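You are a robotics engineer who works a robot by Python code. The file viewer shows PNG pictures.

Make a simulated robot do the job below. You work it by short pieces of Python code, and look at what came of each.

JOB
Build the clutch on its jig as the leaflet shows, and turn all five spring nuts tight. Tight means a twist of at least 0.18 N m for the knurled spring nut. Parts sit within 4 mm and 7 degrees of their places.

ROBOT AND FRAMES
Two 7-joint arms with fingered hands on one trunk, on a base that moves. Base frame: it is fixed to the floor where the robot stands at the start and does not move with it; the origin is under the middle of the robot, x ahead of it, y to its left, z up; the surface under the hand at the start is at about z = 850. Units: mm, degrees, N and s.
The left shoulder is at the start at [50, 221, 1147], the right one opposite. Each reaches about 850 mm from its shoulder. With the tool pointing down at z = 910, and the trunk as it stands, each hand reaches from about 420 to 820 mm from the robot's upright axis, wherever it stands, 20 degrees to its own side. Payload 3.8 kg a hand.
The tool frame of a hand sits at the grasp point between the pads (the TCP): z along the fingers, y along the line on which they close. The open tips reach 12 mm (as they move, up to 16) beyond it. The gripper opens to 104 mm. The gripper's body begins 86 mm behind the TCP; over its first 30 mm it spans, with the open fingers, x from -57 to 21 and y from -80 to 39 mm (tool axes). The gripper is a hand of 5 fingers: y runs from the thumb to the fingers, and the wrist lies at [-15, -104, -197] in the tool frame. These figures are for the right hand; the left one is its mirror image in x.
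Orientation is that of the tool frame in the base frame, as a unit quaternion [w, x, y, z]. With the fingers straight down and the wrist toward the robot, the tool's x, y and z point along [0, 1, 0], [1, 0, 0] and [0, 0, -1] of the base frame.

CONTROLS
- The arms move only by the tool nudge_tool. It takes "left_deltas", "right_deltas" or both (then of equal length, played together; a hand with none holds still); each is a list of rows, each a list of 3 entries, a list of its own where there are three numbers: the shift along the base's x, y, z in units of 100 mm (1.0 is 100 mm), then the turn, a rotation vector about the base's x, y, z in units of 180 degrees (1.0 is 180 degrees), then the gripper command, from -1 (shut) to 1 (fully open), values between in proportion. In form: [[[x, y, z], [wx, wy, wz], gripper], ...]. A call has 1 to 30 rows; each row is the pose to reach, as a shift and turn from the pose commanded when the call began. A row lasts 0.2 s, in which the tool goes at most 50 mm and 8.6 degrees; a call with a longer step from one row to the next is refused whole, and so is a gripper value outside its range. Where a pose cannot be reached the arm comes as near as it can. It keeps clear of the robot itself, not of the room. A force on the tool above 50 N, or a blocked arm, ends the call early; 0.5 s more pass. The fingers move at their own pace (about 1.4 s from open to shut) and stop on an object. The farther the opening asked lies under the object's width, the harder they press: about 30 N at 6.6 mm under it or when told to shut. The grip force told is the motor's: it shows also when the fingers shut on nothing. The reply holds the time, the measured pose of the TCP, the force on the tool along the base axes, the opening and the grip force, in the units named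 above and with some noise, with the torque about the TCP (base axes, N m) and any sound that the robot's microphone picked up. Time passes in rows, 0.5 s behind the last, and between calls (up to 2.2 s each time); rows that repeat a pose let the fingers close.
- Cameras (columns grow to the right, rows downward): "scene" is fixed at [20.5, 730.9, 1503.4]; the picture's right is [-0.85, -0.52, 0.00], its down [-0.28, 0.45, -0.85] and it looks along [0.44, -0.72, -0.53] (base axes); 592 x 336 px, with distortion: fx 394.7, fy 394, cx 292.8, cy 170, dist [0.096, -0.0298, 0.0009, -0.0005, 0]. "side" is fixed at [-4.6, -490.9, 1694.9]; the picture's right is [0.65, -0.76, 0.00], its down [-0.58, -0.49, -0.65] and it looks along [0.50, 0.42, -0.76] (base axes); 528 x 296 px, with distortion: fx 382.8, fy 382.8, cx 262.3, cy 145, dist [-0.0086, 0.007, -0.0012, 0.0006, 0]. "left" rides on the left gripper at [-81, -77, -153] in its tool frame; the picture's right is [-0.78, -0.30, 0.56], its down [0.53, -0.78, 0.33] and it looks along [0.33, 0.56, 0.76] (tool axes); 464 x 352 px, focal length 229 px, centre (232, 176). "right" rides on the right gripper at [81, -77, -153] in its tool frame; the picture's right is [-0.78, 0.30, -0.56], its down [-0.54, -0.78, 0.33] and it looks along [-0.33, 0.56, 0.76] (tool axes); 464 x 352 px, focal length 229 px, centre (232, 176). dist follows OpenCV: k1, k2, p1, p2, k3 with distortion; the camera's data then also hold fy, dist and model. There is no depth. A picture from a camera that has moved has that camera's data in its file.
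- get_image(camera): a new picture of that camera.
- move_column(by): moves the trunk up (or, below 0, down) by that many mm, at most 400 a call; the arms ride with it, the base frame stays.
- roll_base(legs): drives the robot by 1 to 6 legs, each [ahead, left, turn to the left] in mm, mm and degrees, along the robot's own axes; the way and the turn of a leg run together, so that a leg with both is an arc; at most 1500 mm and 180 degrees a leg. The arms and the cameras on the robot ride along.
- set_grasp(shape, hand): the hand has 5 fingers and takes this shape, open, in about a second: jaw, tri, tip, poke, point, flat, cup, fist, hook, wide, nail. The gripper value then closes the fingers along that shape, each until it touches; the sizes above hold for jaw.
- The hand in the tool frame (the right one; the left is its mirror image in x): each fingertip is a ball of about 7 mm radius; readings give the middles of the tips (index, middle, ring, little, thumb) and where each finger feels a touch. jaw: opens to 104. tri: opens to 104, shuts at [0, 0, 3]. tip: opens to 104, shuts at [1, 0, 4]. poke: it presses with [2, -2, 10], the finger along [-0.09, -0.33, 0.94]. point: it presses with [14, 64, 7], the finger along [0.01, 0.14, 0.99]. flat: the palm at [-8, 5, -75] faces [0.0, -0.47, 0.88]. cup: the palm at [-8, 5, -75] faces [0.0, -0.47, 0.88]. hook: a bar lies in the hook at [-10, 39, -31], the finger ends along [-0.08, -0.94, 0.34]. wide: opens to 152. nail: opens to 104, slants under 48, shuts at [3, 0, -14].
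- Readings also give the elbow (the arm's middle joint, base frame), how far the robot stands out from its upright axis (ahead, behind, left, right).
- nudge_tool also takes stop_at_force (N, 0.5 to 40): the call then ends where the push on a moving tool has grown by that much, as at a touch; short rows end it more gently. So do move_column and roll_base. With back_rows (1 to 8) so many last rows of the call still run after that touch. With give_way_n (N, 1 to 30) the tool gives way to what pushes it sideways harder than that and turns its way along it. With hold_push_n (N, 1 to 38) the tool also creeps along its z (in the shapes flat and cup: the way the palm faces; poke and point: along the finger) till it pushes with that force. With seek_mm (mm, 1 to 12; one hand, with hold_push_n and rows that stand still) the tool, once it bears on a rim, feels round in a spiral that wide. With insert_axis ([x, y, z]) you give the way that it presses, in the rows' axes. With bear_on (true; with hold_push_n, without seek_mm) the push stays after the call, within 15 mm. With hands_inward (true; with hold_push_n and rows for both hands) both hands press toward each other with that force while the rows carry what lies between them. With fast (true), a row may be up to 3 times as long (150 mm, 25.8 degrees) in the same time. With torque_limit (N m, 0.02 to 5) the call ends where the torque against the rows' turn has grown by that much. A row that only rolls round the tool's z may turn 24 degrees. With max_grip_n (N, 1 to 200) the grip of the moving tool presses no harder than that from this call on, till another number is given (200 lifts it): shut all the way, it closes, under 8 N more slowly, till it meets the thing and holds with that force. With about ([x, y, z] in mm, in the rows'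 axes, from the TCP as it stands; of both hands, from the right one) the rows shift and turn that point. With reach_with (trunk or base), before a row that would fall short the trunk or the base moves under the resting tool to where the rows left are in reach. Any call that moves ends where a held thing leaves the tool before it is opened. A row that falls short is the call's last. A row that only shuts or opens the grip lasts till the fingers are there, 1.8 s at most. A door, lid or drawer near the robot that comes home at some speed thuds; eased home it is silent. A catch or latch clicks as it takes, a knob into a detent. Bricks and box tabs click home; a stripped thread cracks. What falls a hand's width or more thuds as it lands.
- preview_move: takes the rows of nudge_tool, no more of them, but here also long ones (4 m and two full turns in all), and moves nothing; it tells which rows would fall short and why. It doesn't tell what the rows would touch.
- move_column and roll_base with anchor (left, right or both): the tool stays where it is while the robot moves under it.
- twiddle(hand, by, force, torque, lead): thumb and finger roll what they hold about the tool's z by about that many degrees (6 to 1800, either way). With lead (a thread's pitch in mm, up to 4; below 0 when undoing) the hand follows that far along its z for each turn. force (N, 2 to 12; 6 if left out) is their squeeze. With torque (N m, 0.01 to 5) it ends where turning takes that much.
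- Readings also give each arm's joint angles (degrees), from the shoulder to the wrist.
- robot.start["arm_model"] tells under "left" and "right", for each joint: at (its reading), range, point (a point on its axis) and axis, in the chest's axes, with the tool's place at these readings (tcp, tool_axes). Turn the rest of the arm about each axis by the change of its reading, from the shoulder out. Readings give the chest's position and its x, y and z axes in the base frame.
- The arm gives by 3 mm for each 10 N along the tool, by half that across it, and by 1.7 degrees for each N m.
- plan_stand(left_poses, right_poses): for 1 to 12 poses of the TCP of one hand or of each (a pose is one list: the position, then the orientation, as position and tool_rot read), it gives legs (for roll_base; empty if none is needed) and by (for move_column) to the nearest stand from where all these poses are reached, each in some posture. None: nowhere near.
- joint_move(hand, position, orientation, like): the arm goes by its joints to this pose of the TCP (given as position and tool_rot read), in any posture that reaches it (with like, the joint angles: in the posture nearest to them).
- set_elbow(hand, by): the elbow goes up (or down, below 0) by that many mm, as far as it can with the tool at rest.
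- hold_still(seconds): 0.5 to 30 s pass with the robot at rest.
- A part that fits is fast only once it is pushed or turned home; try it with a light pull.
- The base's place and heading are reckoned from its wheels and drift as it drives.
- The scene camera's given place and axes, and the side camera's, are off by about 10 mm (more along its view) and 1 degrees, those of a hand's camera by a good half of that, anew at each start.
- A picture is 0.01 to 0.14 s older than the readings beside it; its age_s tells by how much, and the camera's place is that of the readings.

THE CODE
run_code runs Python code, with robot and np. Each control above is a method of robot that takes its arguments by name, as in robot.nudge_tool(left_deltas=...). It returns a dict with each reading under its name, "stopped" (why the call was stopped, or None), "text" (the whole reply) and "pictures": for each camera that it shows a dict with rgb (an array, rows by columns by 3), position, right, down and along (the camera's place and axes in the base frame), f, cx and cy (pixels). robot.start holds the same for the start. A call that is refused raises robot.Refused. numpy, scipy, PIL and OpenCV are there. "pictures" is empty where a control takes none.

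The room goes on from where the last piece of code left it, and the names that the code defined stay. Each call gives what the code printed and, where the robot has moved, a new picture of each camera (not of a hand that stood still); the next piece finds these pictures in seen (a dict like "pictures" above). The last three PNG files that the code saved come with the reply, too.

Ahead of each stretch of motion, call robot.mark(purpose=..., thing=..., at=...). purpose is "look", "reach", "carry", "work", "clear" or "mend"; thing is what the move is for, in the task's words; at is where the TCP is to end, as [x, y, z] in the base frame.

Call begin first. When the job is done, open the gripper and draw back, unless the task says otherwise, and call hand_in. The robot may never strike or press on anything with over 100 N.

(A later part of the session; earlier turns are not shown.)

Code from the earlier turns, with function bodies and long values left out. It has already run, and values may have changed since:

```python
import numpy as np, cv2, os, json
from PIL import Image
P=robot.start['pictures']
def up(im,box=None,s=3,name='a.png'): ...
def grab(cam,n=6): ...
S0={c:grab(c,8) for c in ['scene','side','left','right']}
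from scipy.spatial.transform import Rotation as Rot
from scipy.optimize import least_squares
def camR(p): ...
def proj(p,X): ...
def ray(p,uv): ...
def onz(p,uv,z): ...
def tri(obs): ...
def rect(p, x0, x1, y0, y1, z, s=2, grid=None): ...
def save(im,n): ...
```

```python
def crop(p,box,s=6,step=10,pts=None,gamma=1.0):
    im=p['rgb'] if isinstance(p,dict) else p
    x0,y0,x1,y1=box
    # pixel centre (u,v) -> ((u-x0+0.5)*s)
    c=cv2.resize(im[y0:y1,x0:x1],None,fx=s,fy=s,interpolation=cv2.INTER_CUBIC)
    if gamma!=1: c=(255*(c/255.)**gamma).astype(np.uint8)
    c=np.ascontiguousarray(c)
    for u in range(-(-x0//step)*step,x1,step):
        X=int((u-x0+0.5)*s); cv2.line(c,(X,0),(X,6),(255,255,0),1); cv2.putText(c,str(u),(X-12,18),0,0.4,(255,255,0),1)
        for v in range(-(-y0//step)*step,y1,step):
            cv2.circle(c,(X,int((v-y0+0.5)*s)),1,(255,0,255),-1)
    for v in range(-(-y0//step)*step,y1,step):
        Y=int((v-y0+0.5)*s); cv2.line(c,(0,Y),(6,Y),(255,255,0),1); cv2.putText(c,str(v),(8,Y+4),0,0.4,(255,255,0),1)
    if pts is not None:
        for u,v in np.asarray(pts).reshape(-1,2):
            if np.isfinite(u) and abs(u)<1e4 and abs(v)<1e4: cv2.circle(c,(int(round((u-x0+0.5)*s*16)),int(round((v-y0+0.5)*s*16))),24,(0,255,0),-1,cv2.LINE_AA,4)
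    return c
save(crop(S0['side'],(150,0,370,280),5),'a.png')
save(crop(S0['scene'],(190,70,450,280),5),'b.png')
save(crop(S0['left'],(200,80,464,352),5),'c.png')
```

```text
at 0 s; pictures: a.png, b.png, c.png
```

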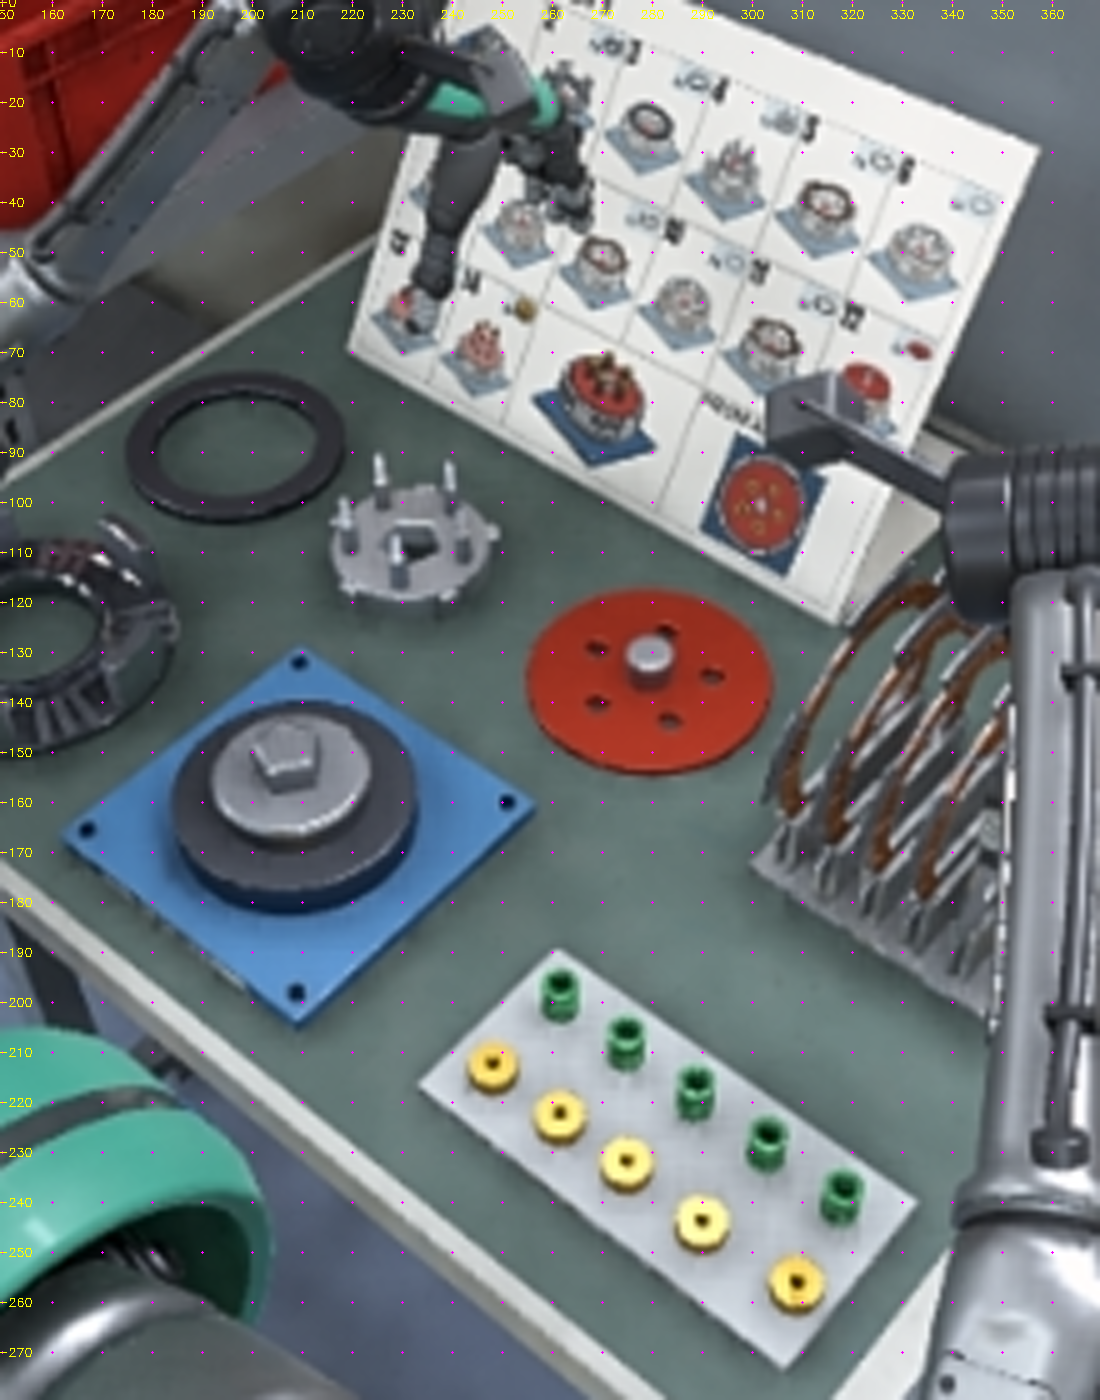

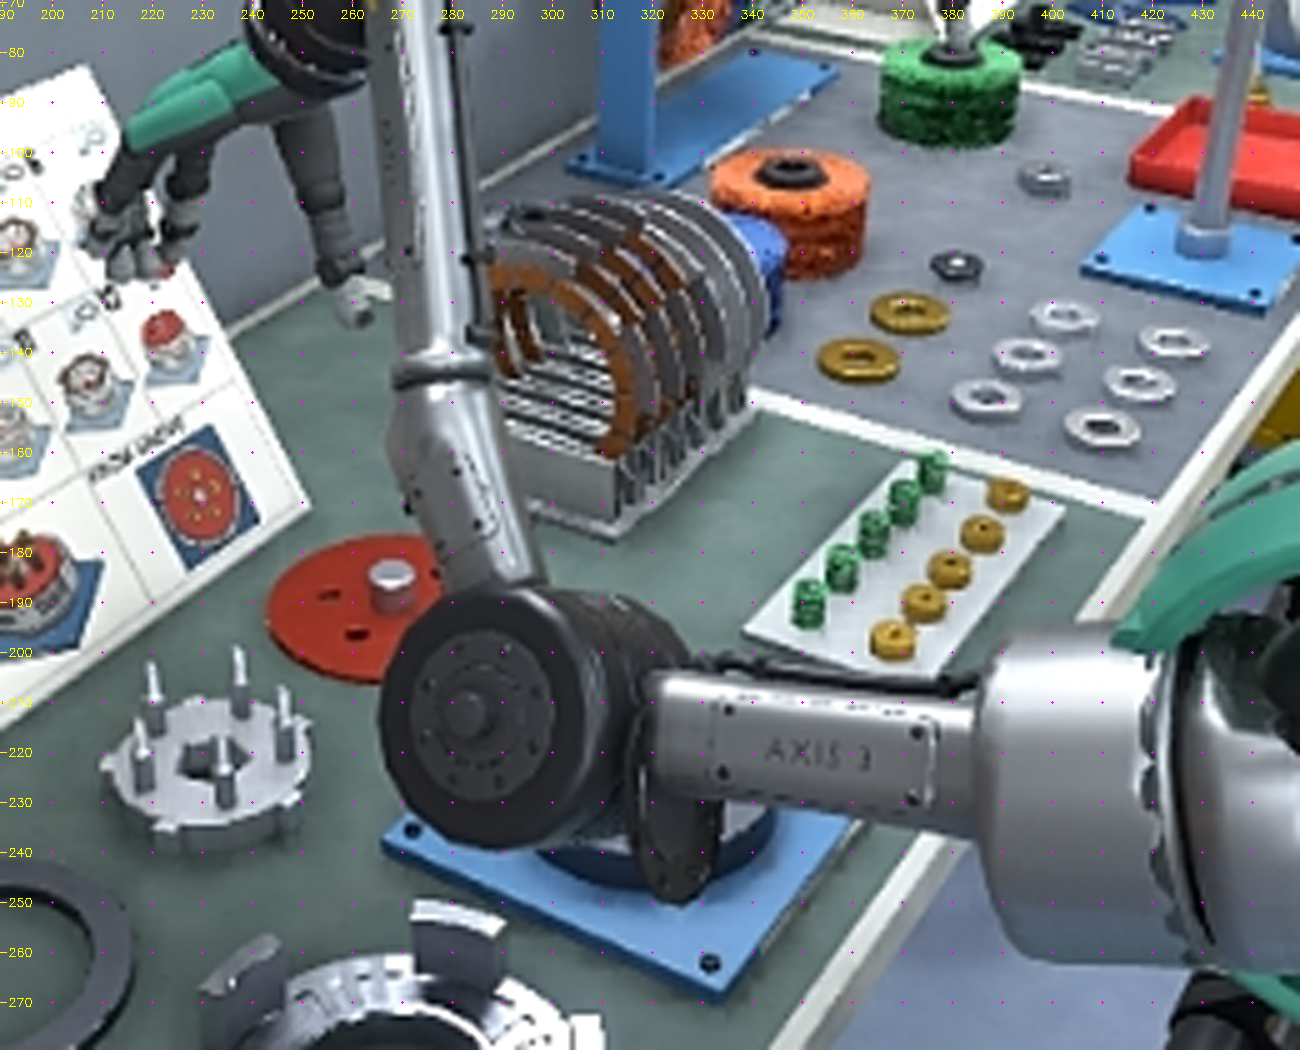

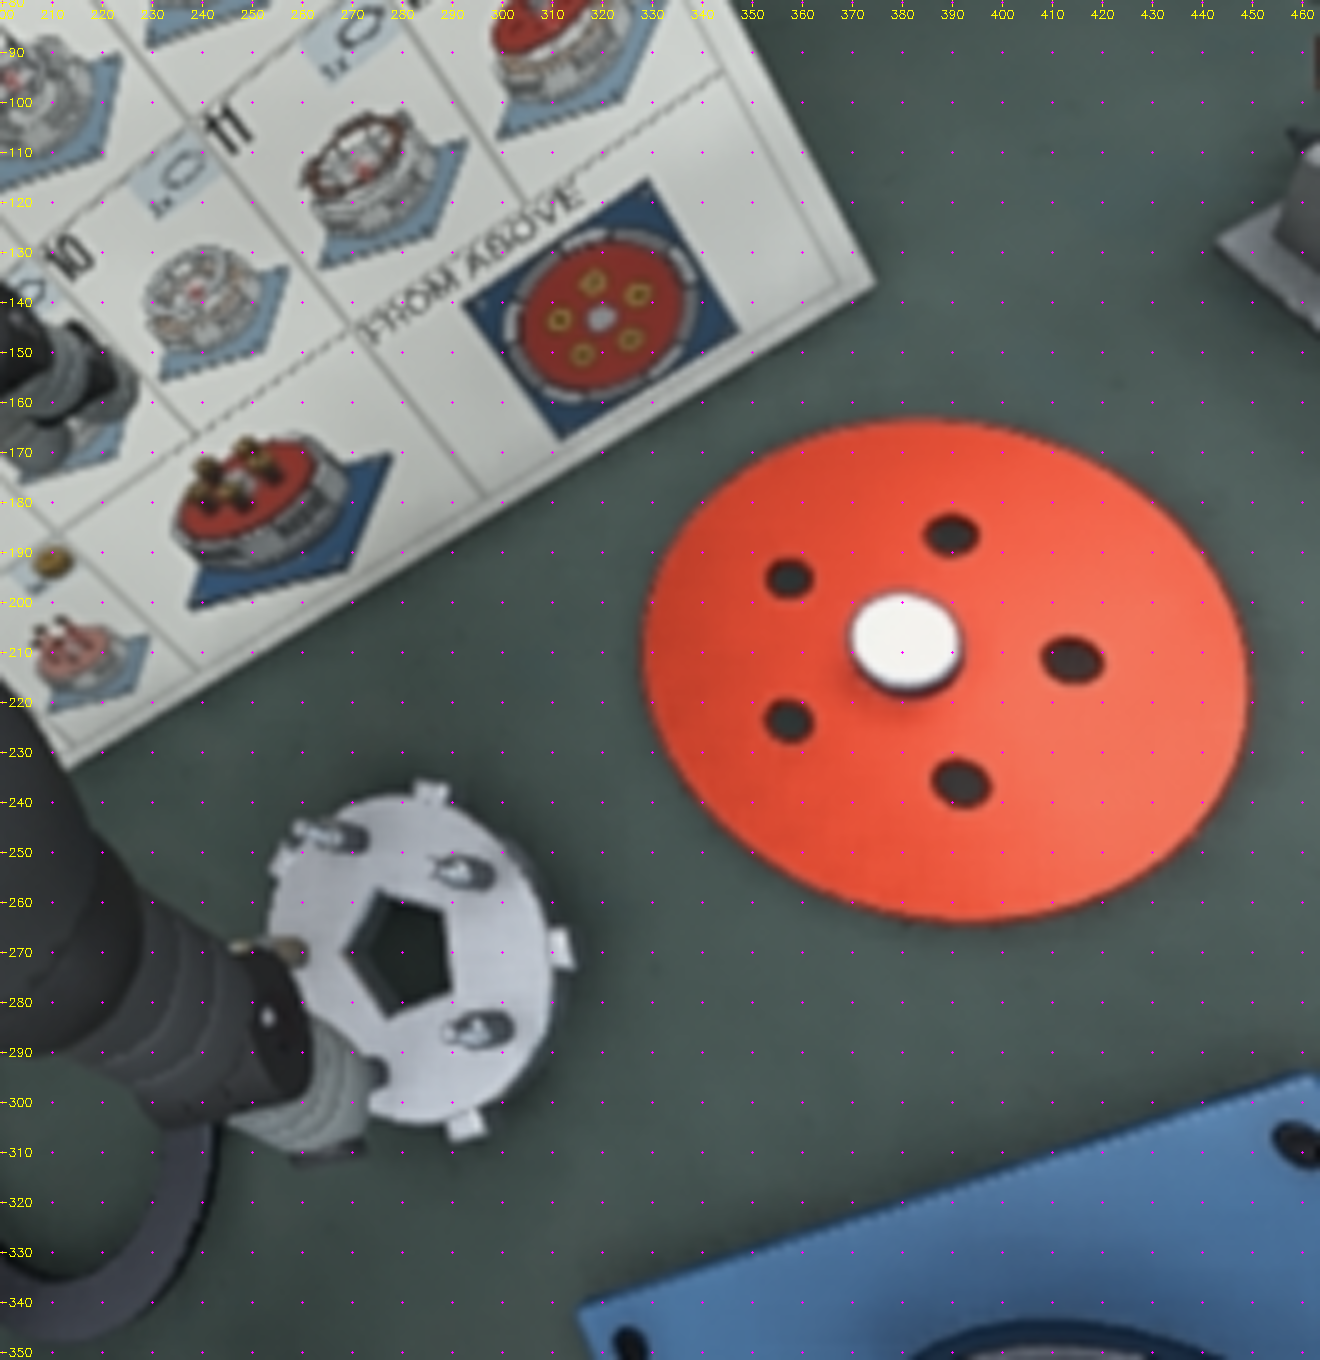

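```python
save(crop(S0['right'],(0,30,300,352),4),'a.png')
save(crop(S0['side'],(330,100,528,296),6),'b.png')
save(crop(S0['scene'],(300,80,480,220),7),'c.png')
```

```text
at 0 s; pictures: a.png, b.png, c.png
```

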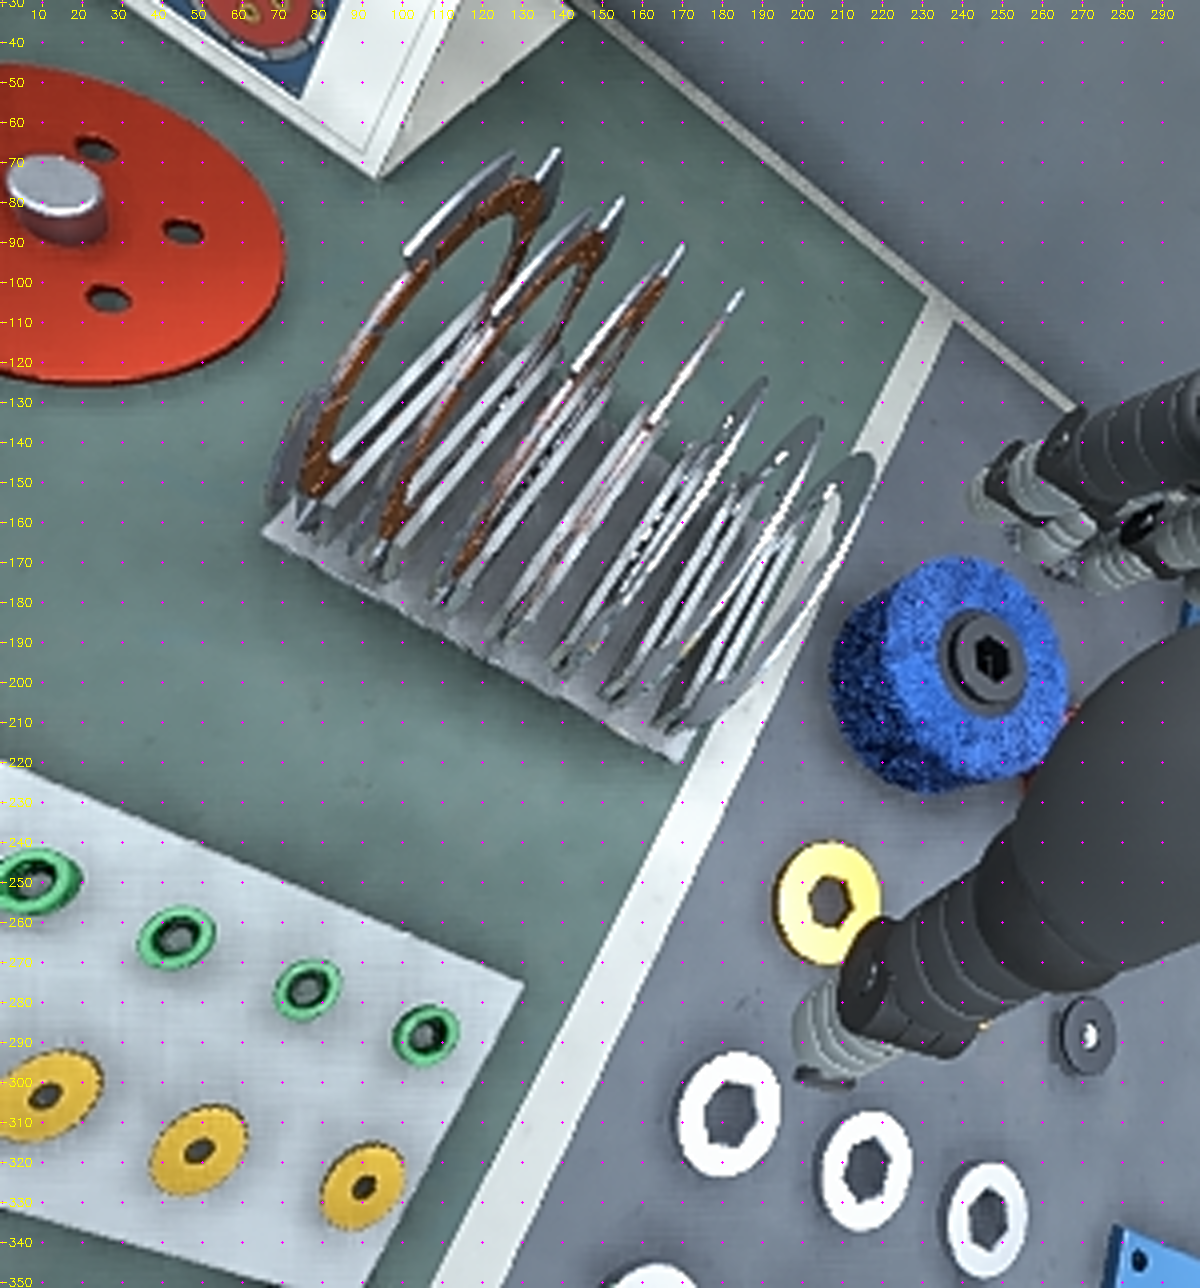

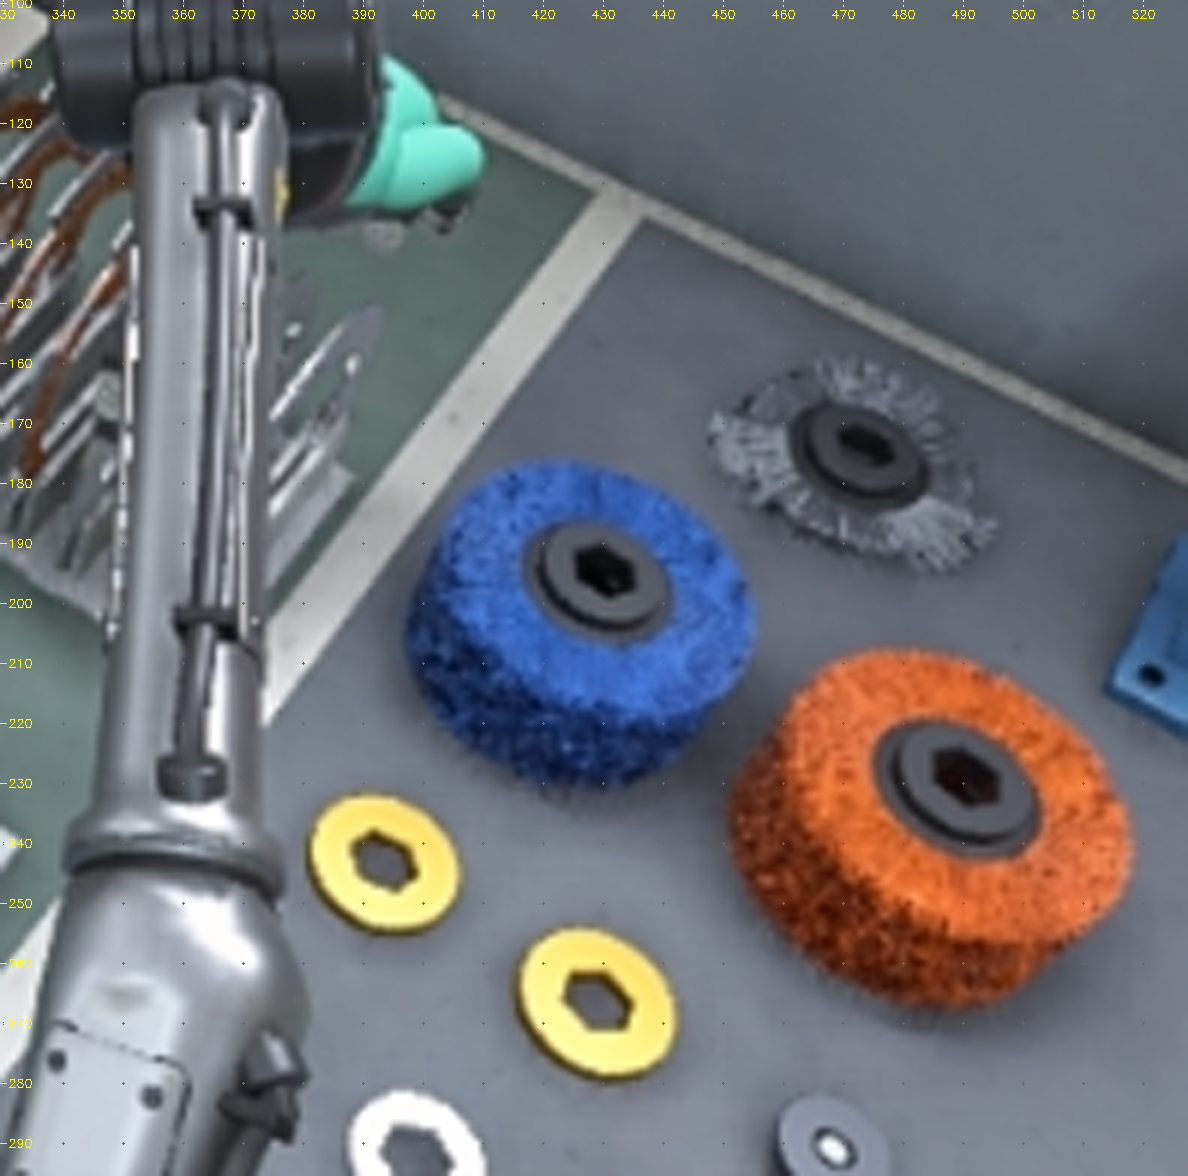

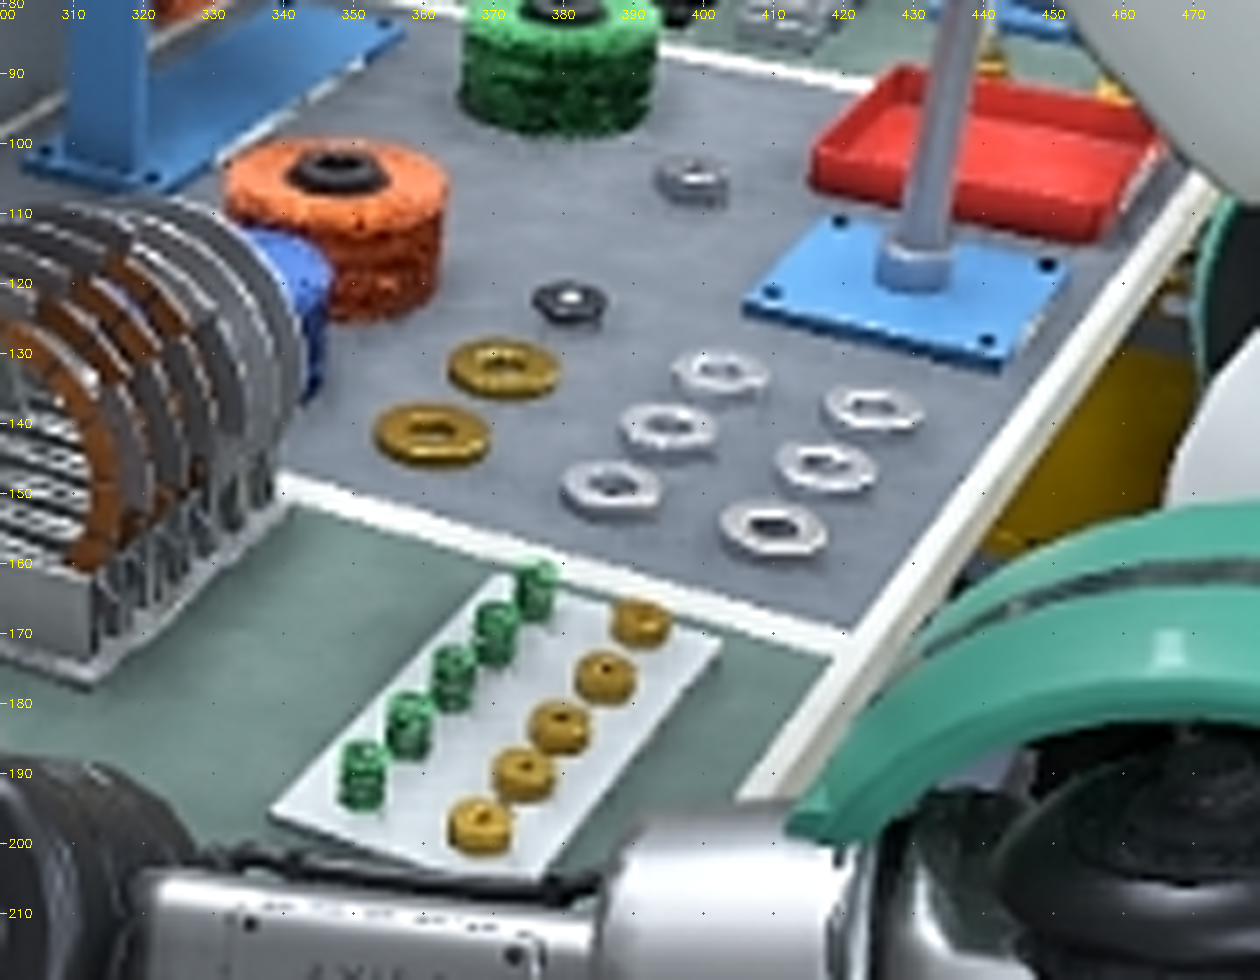

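```python
OBS=[]  # (picture key, point name, uv, sigma)
PICS={}
for c in S0: PICS[c+'0']=dict(S0[c],cam=c)
def addobs(key,org,s,d,sig=0.4):
    for n,(X,Y) in d.items(): OBS.append((key,n,np.array([X/s+org[0]-0.5,Y/s+org[1]-0.5]),sig))
addobs('side0',(150,0),5,dict(h1=(597,649),h3=(712,676),h4=(670,720),h5=(597,702),knob=(650,654),jFL=(299,662),jFR=(507,802),jNR=(296,992),jNL=(87,829),lBL=(347,350),lBR=(838,626),lTR=(1040,150),lC=(762,505),
 n1=(493,1063),n2=(560,1113),n3=(627,1160),n4=(702,1221),n5=(797,1282),s1=(561,982),s2=(626,1031),s3=(696,1080),s4=(769,1133),s5=(844,1185),tFL=(558,948),tFR=(917,1203),tNR=(784,1369),tNL=(418,1084),rNL=(751,863)))
addobs('side0',(330,100),6,dict(g1=(385,861),g2=(597,1001),dk=(832,1149),bw=(604,570),mFR=(594,194),mG=(642,217),ow=(965,776)))
addobs('scene0',(190,70),5,dict(h1=(356,634),h2=(330,595),knob=(392,573),jFL=(412,830),jNL=(710,963),lBR=(312,508),lTR=(88,65),lC=(199,495),rNL=(612,535)))
addobs('scene0',(300,80),7,dict(n1=(483,818),n2=(527,767),n3=(563,718),n4=(606,668),n5=(643,616),s1=(364,752),s2=(410,703),s3=(454,655),s4=(496,611),s5=(537,570),tFL=(270,812),tNR=(722,643),g1=(433,429),g2=(504,364),w1=(612,485),w2=(669,424),w3=(720,370),dk=(570,298),bo=(772,292),ow=(339,163)))
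addobs('left0',(200,80),5,dict(h1=(789,721),h2=(789,579),h3=(951,535),h4=(1072,661),h5=(961,783),knob=(905,640),jFL=(630,1348),jFR=(1298,1145),lBR=(877,283),lC=(601,318)))
addobs('right0',(0,30),4,dict(h2=(96,149),h3=(183,231),h4=(108,298),knob=(55,185),lBR=(377,178),rNL=(262,533),s2=(36,881),s3=(176,937),s4=(307,989),s5=(425,1035),n3=(45,1095),n4=(199,1150),n5=(364,1186),tFR=(524,986),g1=(829,902),w1=(729,1113),w2=(865,1170),w3=(987,1219),dk=(1089,1036),bo=(1139,1261),bw=(992,660),mFR=(928,298),mG=(954,322)))
def T(pos,q):
    M=np.eye(4); M[:3,:3]=Rot.from_quat([q[1],q[2],q[3],q[0]]).as_matrix(); M[:3,3]=pos; return M
TL=T(robot.start['left_position'],robot.start['left_tool_rot'])
KNOWN={'lthumb0':(TL[:3,:3]@np.array(robot.start['left_fingertips'][4])+TL[:3,3],3.0)}
addobs('side0',(150,0),5,dict(lthumb0=(423,315)),1.0); addobs('scene0',(190,70),5,dict(lthumb0=(357,310)),1.0)
CORR={c:np.zeros(6) for c in S0}
def corr(p,c=None,cam=None):
    if c is None: c=CORR[cam or p['cam']]
    R=camR(p); q=dict(p); q['position']=np.asarray(p['position'])+c[:3]@R
    R2=Rot.from_rotvec(np.radians(c[3:])).as_matrix()@R
    q['right'],q['down'],q['along']=R2; return q
SAMEZ=[['h1','h2','h3','h4','h5'],['jFL','jFR','jNR','jNL'],['n1','n2','n3','n4','n5'],['s1','s2','s3','s4','s5'],['tFL','tFR','tNR','tNL'],['mFR','mG','lBR','lBL'],['g1','g2'],['w1','w2','w3']]
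def BA():
    names=sorted(set(o[1] for o in OBS)); cams=list(CORR)
    X0=[]
    for n in names:
        ob=[(corr(PICS[k]),uv) for k,m,uv,s in OBS if m==n]
        X0.append(tri(ob)[0] if len(ob)>1 else onz(ob[0][0],ob[0][1],860)[0])
    keys=list(PICS); idx={k:[i for i,o in enumerate(OBS) if o[0]==k] for k in keys}
    def f(x):
        C={c:x[6*i:6*i+6] for i,c in enumerate(cams)}; X=x[24:].reshape(-1,3); r=[]
        for k in keys:
            if not idx[k]: continue
            p=corr(PICS[k],C[PICS[k]['cam']])
            r.append(((proj(p,X[[names.index(OBS[i][1]) for i in idx[k]]])-np.array([OBS[i][2] for i in idx[k]]))/np.array([OBS[i][3] for i in idx[k]])[:,None]).ravel())
        for c in cams:
            s=np.array([7,7,12,.7,.7,.7])*(0.55 if c in('left','right') else 1); r.append(C[c]/s)
        for g in SAMEZ:
            z=X[[names.index(n) for n in g],2]; r.append((z-z.mean())/0.5)
        for n,(v,s) in KNOWN.items(): r.append((X[names.index(n)]-v)/s)
        return np.concatenate(r)
    s=least_squares(f,np.r_[np.concatenate([CORR[c] for c in cams]),np.ravel(X0)],loss='soft_l1',f_scale=2)
    for i,c in enumerate(cams): CORR[c]=s.x[6*i:6*i+6]
    print('cost',s.cost,len(s.fun),{c:np.round(CORR[c],2) for c in cams})
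    return dict(zip(names,s.x[24:].reshape(-1,3)))
np.set_printoptions(suppress=True,precision=2,linewidth=200)
PT=BA()
for n,v in PT.items(): print(n,v,[ (k,np.round(proj(corr(PICS[k]),v)-uv,1).tolist()) for k,m,uv,s in OBS if m==n])
```

```text
cost 18.391044875439416 257 {'scene': array([-9.51, -6.43,  0.97, -0.97,  1.31,  0.36]), 'side': array([-5.08,  1.85, -7.04, -0.6 , -0.21,  0.08]), 'left': array([-0.34,  2.69,  8.84,  0.2 ,  0.15,  0.02]), 'right': array([-0.52,  3.11,  3.86,  0.48,  0.16,  0.53])}
bo [ 424.23 -697.96  866.94] [('scene0', [0.0, -0.0]), ('right0', [-0.0, -0.0])]
bw [ 649.1  -465.81  925.54] [('side0', [-0.0, 0.0]), ('right0', [0.0, -0.0])]
dk [ 515.38 -634.58  866.1 ] [('side0', [0.1, -0.1]), ('scene0', [0.0, 0.0]), ('right0', [-0.1, 0.1])]
g1 [ 515.67 -456.3   862.15] [('side0', [-0.1, -0.0]), ('scene0', [-0.1, 0.0]), ('right0', [0.1, 0.0])]
g2 [ 515.42 -545.64  862.17] [('side0', [0.0, -0.0]), ('scene0', [0.0, 0.0])]
h1 [613.39   9.77 859.53] [('side0', [0.2, -0.2]), ('scene0', [0.1, 0.1]), ('left0', [0.0, 0.1])]
h2 [651.13 -14.07 859.46] [('scene0', [-0.1, 0.0]), ('left0', [0.2, -0.0]), ('right0', [-0.0, -0.2])]
h3 [640.31 -57.07 859.56] [('side0', [0.1, -0.0]), ('left0', [-0.0, 0.1]), ('right0', [0.0, -0.0])]
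h4 [595.7  -60.   859.58] [('side0', [0.1, 0.1]), ('left0', [-0.0, -0.0]), ('right0', [-0.0, -0.0])]
h5 [579.25 -18.73 859.59] [('side0', [0.2, 0.1]), ('left0', [-0.1, 0.1])]
jFL [484.74 134.9  864.37] [('side0', [0.1, 0.1]), ('scene0', [-0.0, 0.2]), ('left0', [0.0, -0.0])]
jFR [484.57 -30.42 864.25] [('side0', [-0.1, 0.0]), ('left0', [0.0, -0.0])]
jNL [319.27 134.56 864.08] [('side0', [-0.1, -0.2]), ('scene0', [0.1, -0.2])]
jNR [319.   -31.28 864.23] [('side0', [0.0, 0.0])]
knob [615.49 -28.32 879.54] [('side0', [0.1, -0.2]), ('scene0', [-0.1, 0.0]), ('left0', [0.0, -0.1]), ('right0', [-0.2, 0.2])]
lBL [722.49 330.45 858.67] [('side0', [0.0, -0.0])]
lBR [723.4  -88.67 858.68] [('side0', [-0.4, -0.1]), ('scene0', [-0.2, -0.4]), ('left0', [-0.1, -0.1]), ('right0', [0.0, 0.4])]
lC [745.13 -12.68 898.53] [('side0', [0.1, -0.1]), ('scene0', [0.0, 0.0]), ('left0', [-0.0, 0.0])]
lTR [ 869.04  -88.18 1118.69] [('side0', [0.0, -0.0]), ('scene0', [0.0, 0.0])]
lthumb0 [ 548.14   77.07 1107.82] [('side0', [-0.3, 0.5]), ('scene0', [-0.3, 0.2])]
mFR [ 918.66 -362.91  858.67] [('side0', [0.0, -0.2]), ('right0', [-0.1, 0.1])]
mG [ 918.03 -388.11  858.66] [('side0', [-0.1, 0.1]), ('right0', [0.1, -0.1])]
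n1 [ 350.42 -139.81  870.58] [('side0', [-0.1, 0.1]), ('scene0', [-0.1, -0.1])]
n2 [ 350.46 -183.52  870.55] [('side0', [-0.1, 0.1]), ('scene0', [-0.2, -0.2])]
n3 [ 351.89 -224.38  870.66] [('side0', [-0.2, 0.1]), ('scene0', [-0.2, 0.1]), ('right0', [0.1, 0.1])]
n4 [ 350.59 -271.27  870.64] [('side0', [-0.1, -0.1]), ('scene0', [0.1, 0.2]), ('right0', [0.1, 0.0])]
n5 [ 354.76 -323.42  870.49] [('side0', [-0.0, -0.0]), ('scene0', [-0.1, -0.2]), ('right0', [-0.0, 0.1])]
ow [ 648.5  -609.41  926.49] [('side0', [0.0, -0.0]), ('scene0', [0.0, 0.0])]
rNL [ 542.13 -158.66  860.13] [('side0', [0.0, -0.0]), ('scene0', [0.5, 0.2]), ('right0', [0.1, -0.2])]
s1 [ 403.03 -139.74  883.15] [('side0', [-0.0, 0.0]), ('scene0', [-0.0, -0.0])]
s2 [ 402.82 -184.68  883.02] [('side0', [0.7, 0.1]), ('scene0', [0.2, -0.2]), ('right0', [-0.2, -0.1])]
s3 [ 402.53 -227.32  883.22] [('side0', [0.1, 0.1]), ('scene0', [0.1, 0.1]), ('right0', [-0.0, -0.1])]
s4 [ 402.29 -271.02  883.17] [('side0', [-0.1, -0.1]), ('scene0', [0.1, 0.1]), ('right0', [0.1, 0.0])]
s5 [ 402.3  -313.95  883.2 ] [('side0', [-0.3, 0.0]), ('scene0', [-0.2, 0.1]), ('right0', [0.2, 0.1])]
tFL [ 431.01 -113.94  858.02] [('side0', [-0.0, 0.1]), ('scene0', [-0.1, -0.0])]
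tFR [ 430.37 -341.73  858.04] [('side0', [0.1, 0.2]), ('right0', [-0.1, -0.1])]
tNL [ 322.72 -113.85  857.98] [('side0', [0.0, 0.0])]
tNR [ 322.52 -340.84  857.88] [('side0', [-0.0, -0.1]), ('scene0', [0.1, -0.2])]
w1 [ 416.15 -446.28  863.26] [('scene0', [0.0, -0.1]), ('right0', [-0.0, -0.0])]
w2 [ 415.67 -521.22  863.35] [('scene0', [0.0, 0.1]), ('right0', [0.0, -0.0])]
w3 [ 416.   -596.37  863.3 ] [('scene0', [0.1, -0.0]), ('right0', [-0.0, -0.1])]
at 0 s; pictures: none, as the robot has not moved
```

```python
C0={c:corr(PICS[c+'0']) for c in S0}
def gam(im,g): return (255*(im/255.)**g).astype(np.uint8)
a=rect(C0['scene'],290,510,170,390,866,3,20); b=gam(rect(C0['side'],290,510,170,390,866,3,20),0.6)
a2=rect(C0['scene'],290,510,170,390,900,3,20); b2=gam(rect(C0['side'],290,510,170,390,900,3,20),0.6)
save(np.vstack([np.hstack([a,b]),np.hstack([a2,b2])]),'a.png')
save(crop(S0['scene'],(210,240,325,336),11),'b.png')
save(crop(S0['side'],(115,95,245,210),10,gamma=0.7),'c.png')
```

```text
at 0 s; pictures: a.png, b.png, c.png
```

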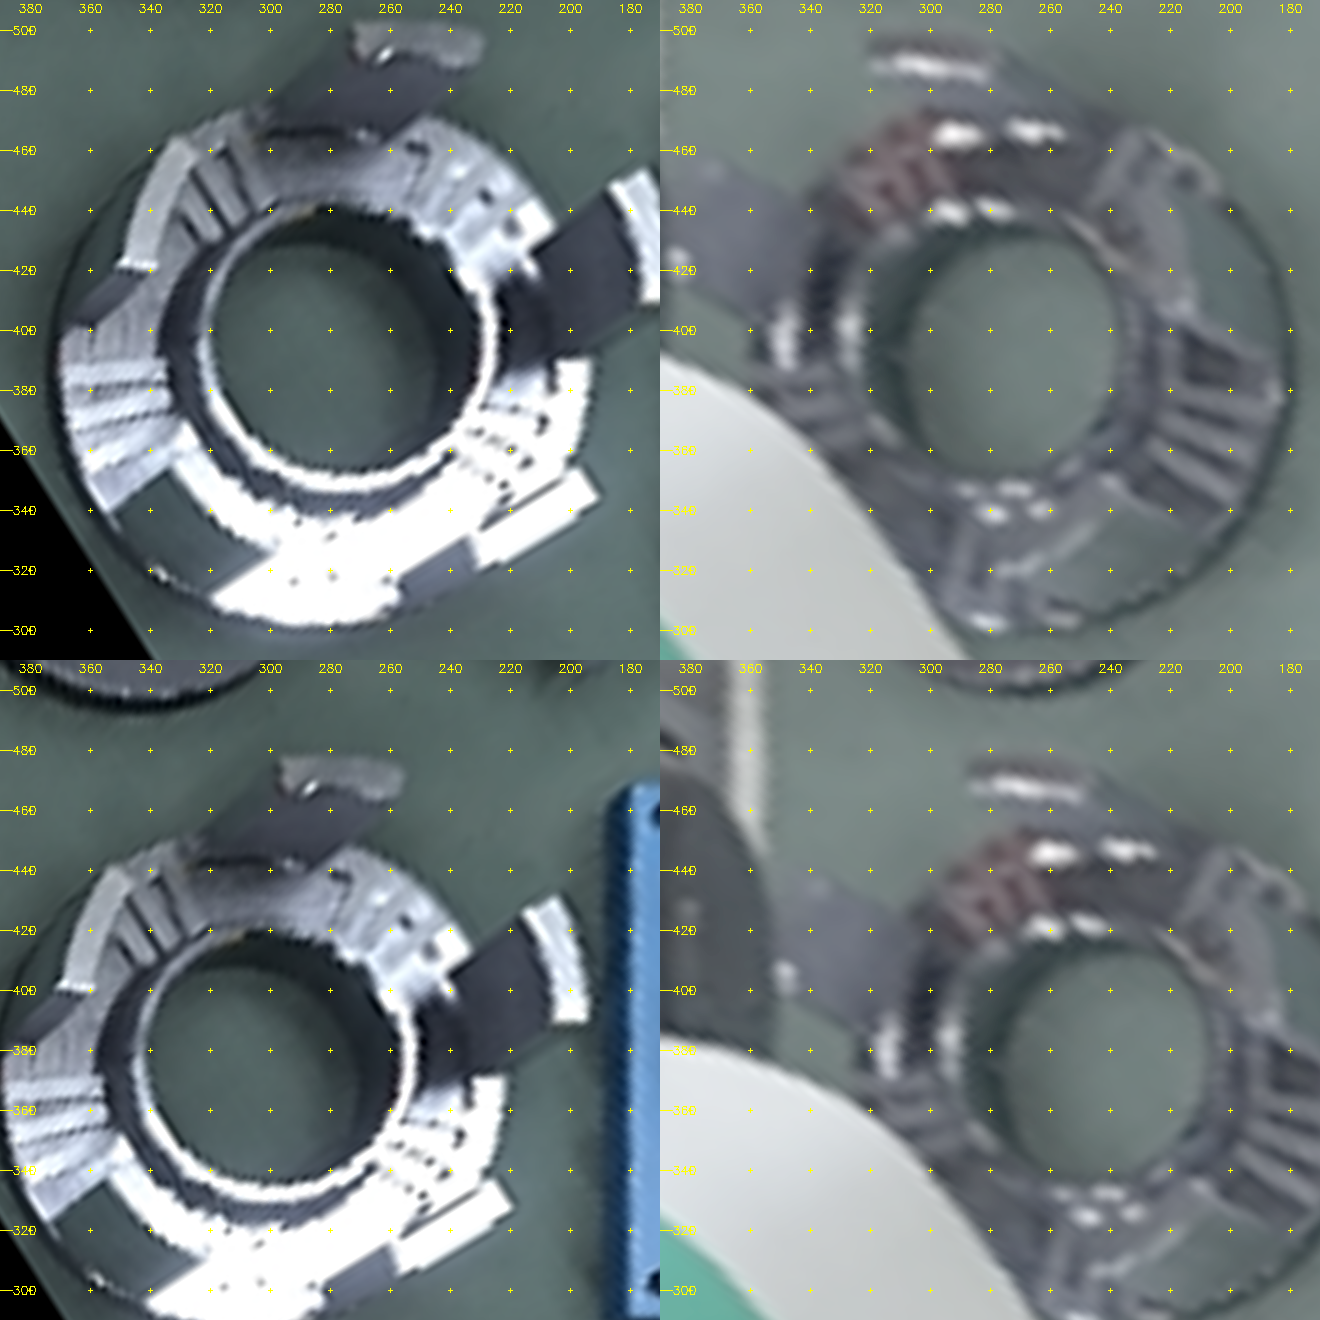

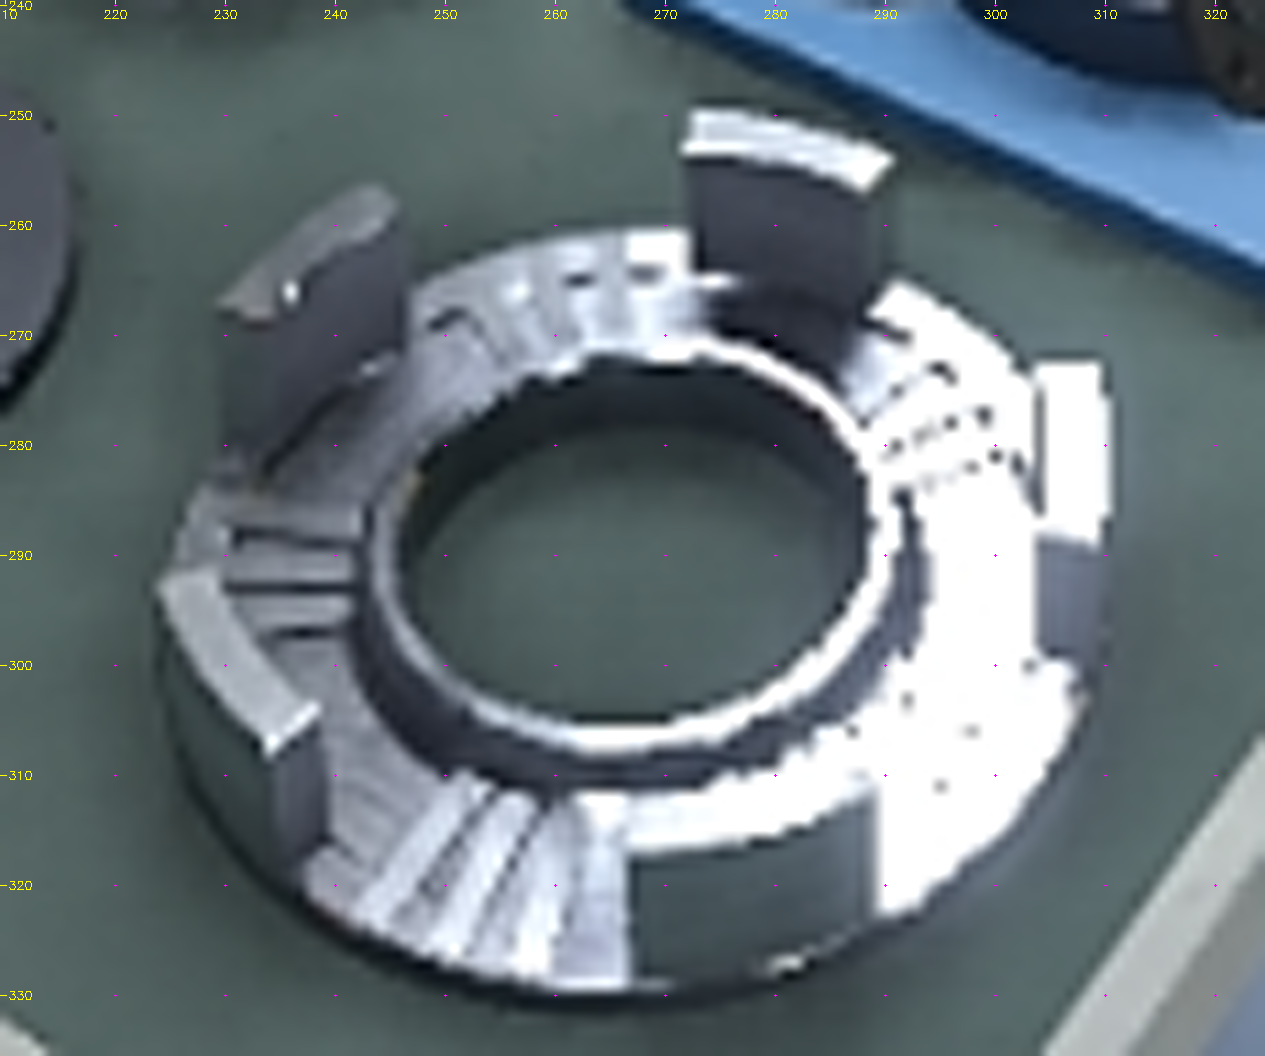

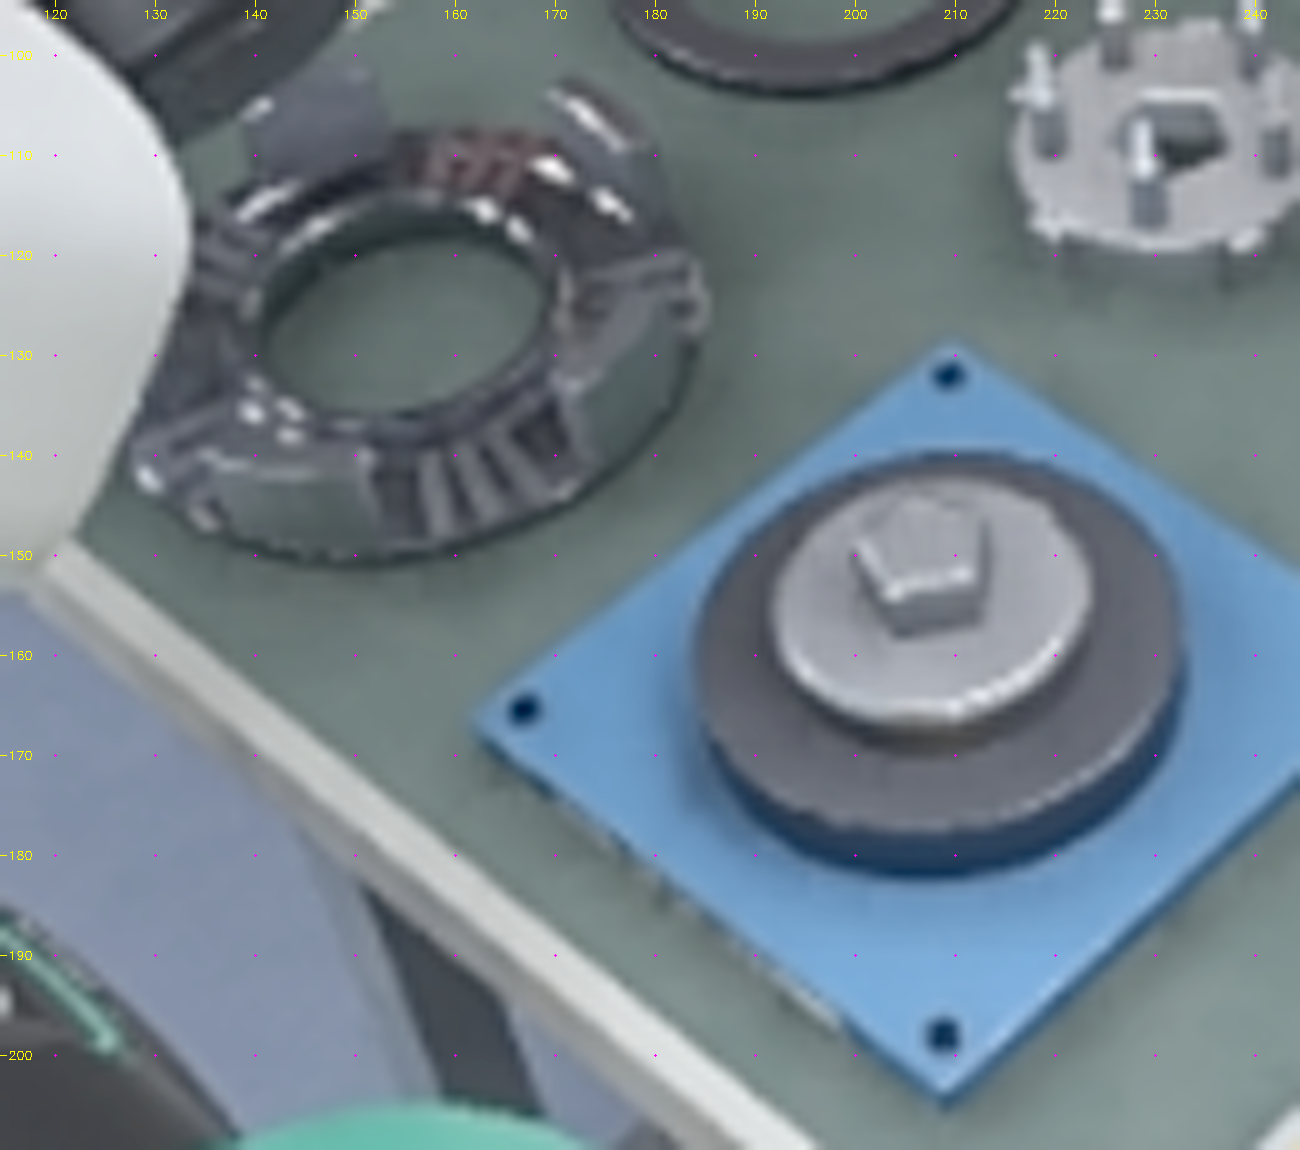

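```python
def cu(org,s,pts): return np.array(pts,float)/s+np.array(org)-0.5
def pol(c,r,a,z): 
    a=np.radians(np.asarray(a,float)); return np.stack(np.broadcast_arrays(c[0]+r*np.cos(a),c[1]+r*np.sin(a),z+0*a),-1)
def circres(p,uv,c,r,z):
    X=onz(p,uv,z); return np.hypot(X[:,0]-c[0],X[:,1]-c[1])-r
ZT=855.5
sc=C0['scene']; sd=C0['side']
o=(210,240)
fing={ # k: (outer-,inner-,inner+,outer+)
 -1:[(893,158),(868,191),(681,152),(691,110)],
 0:[(375,185),(400,212),(258,322),(219,302)],
 1:[(158,582),(215,568),(321,708),(272,752)],
 -2:[(1102,545),(1038,532),(1037,366),(1100,363)]}
def f(x):
    cx,cy,a0,hw,ri,ro,zt,rb,zb,R=x; r=[]
    for k,pts in fing.items():
        a=a0+72*k
        M=np.array([pol((cx,cy),ro,a-hw,zt),pol((cx,cy),ri,a-hw,zt),pol((cx,cy),ri,a+hw,zt),pol((cx,cy),ro,a+hw,zt)])
        r.append((proj(sc,M)-cu(o,11,pts)).ravel()*2)
    r.append(circres(sc,cu(o,11,[(230,850),(400,970),(620,1010),(850,970),(1030,830)]),(cx,cy),R,ZT))
    r.append(circres(sc,cu(o,11,[(400,560),(620,724),(780,690),(868,560),(860,450),(680,362),(500,405)]),(cx,cy),rb,zb))
    r.append(circres(sc,cu(o,11,[(660,430),(520,470),(800,475)]),(cx,cy),rb,ZT))
    r.append(circres(sd,cu((115,95),10,[(200,530),(360,566),(550,515),(690,380)]),(cx,cy),R,ZT))
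    r.append(circres(sd,cu((115,95),10,[(263,330),(380,415),(500,380),(555,290),(420,197)]),(cx,cy),rb,zb))
    return np.concatenate(r)
s=least_squares(f,[391,278,0,14,79,88,895,44,870,90]); print(s.x, s.fun)
BK=s.x
# jig
o=(115,95); jc=np.mean([PT[k][:2] for k in('jFL','jFR','jNR','jNL')],0); print(jc)
for nm,pts in [('ped top',[(697,660),(760,775),(930,830),(1110,775),(1181,630),(1110,505),(950,453),(770,520)]),('journal top',[(774,600),(820,690),(920,722),(1040,680),(1091,590),(1050,505),(940,477),(830,510)])]:
    s=least_squares(lambda x:circres(sd,cu(o,10,pts),jc,x[0],x[1]),[50,880]); print(nm,s.x,s.fun)
pent=cu(o,10,[(852,540),(888,600),(978,582),(990,515),(915,488)])
for z in (905,910,915): 
    X=onz(sd,pent,z); d=X[:,:2]-X[:,:2].mean(0); print(z,X.mean(0),np.hypot(*d.T),np.degrees(np.arctan2(d[:,1],d[:,0]))%72)
# ring
a=rect(C0['scene'],520,690,50,400,862,3,20); b=gam(rect(C0['side'],520,690,50,400,862,3,20),0.7); c=rect(C0['left'],520,690,50,400,862,3,20)
save(np.vstack([a,b,c]),'a.png')
a=rect(C0['scene'],520,680,70,230,878,4,20); b=gam(rect(C0['side'],520,680,70,230,878,4,20),1); c=rect(C0['left'],520,680,70,230,878,4,20)
save(np.vstack([np.hstack([a,b]),np.hstack([c,rect(sd,322,482,-28,132,910,4,20)])]),'b.png')
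```

```text
[393.2  278.02  -4.02  14.29  78.24  89.14 893.79  43.78 869.49  90.63] [ 0.8   0.19 -0.14  0.09  1.06 -0.67  0.49  0.15 -0.28 -0.77  0.59 -0.2   1.26  1.02 -0.66  1.83 -0.34  0.43  0.26 -0.28 -0.48  0.23 -0.2  -0.47 -0.36 -0.77  0.64 -0.63  0.52  0.55 -0.84 -0.74 -0.46
 -0.66 -0.24  1.87  0.36  0.69 -1.01  1.41  0.13  2.9   0.59  0.1  -4.11 -4.82 -3.09 -0.49  0.49 -0.56 -0.31 -4.02  0.97  3.49  3.34  3.44]
[401.9   51.94]
ped top [ 66.54 883.7 ] [-0.7  -1.98 -0.41  2.71  0.13 -1.17  1.4   0.03]
journal top [ 43.23 901.51] [-0.59 -0.74  0.62  0.06 -0.03  0.85 -0.4   0.23]
905 [411.35  63.85 905.  ] [20.11 21.32 20.61 20.12 21.18] [53.8  54.24 54.11 54.85 52.99]
910 [408.69  60.36 910.  ] [19.98 21.19 20.48 19.99 21.04] [53.8  54.24 54.11 54.85 52.99]
915 [406.02  56.86 915.  ] [19.85 21.05 20.35 19.87 20.91] [53.8  54.24 54.11 54.85 52.99]
at 0 s; pictures: a.png, b.png
```

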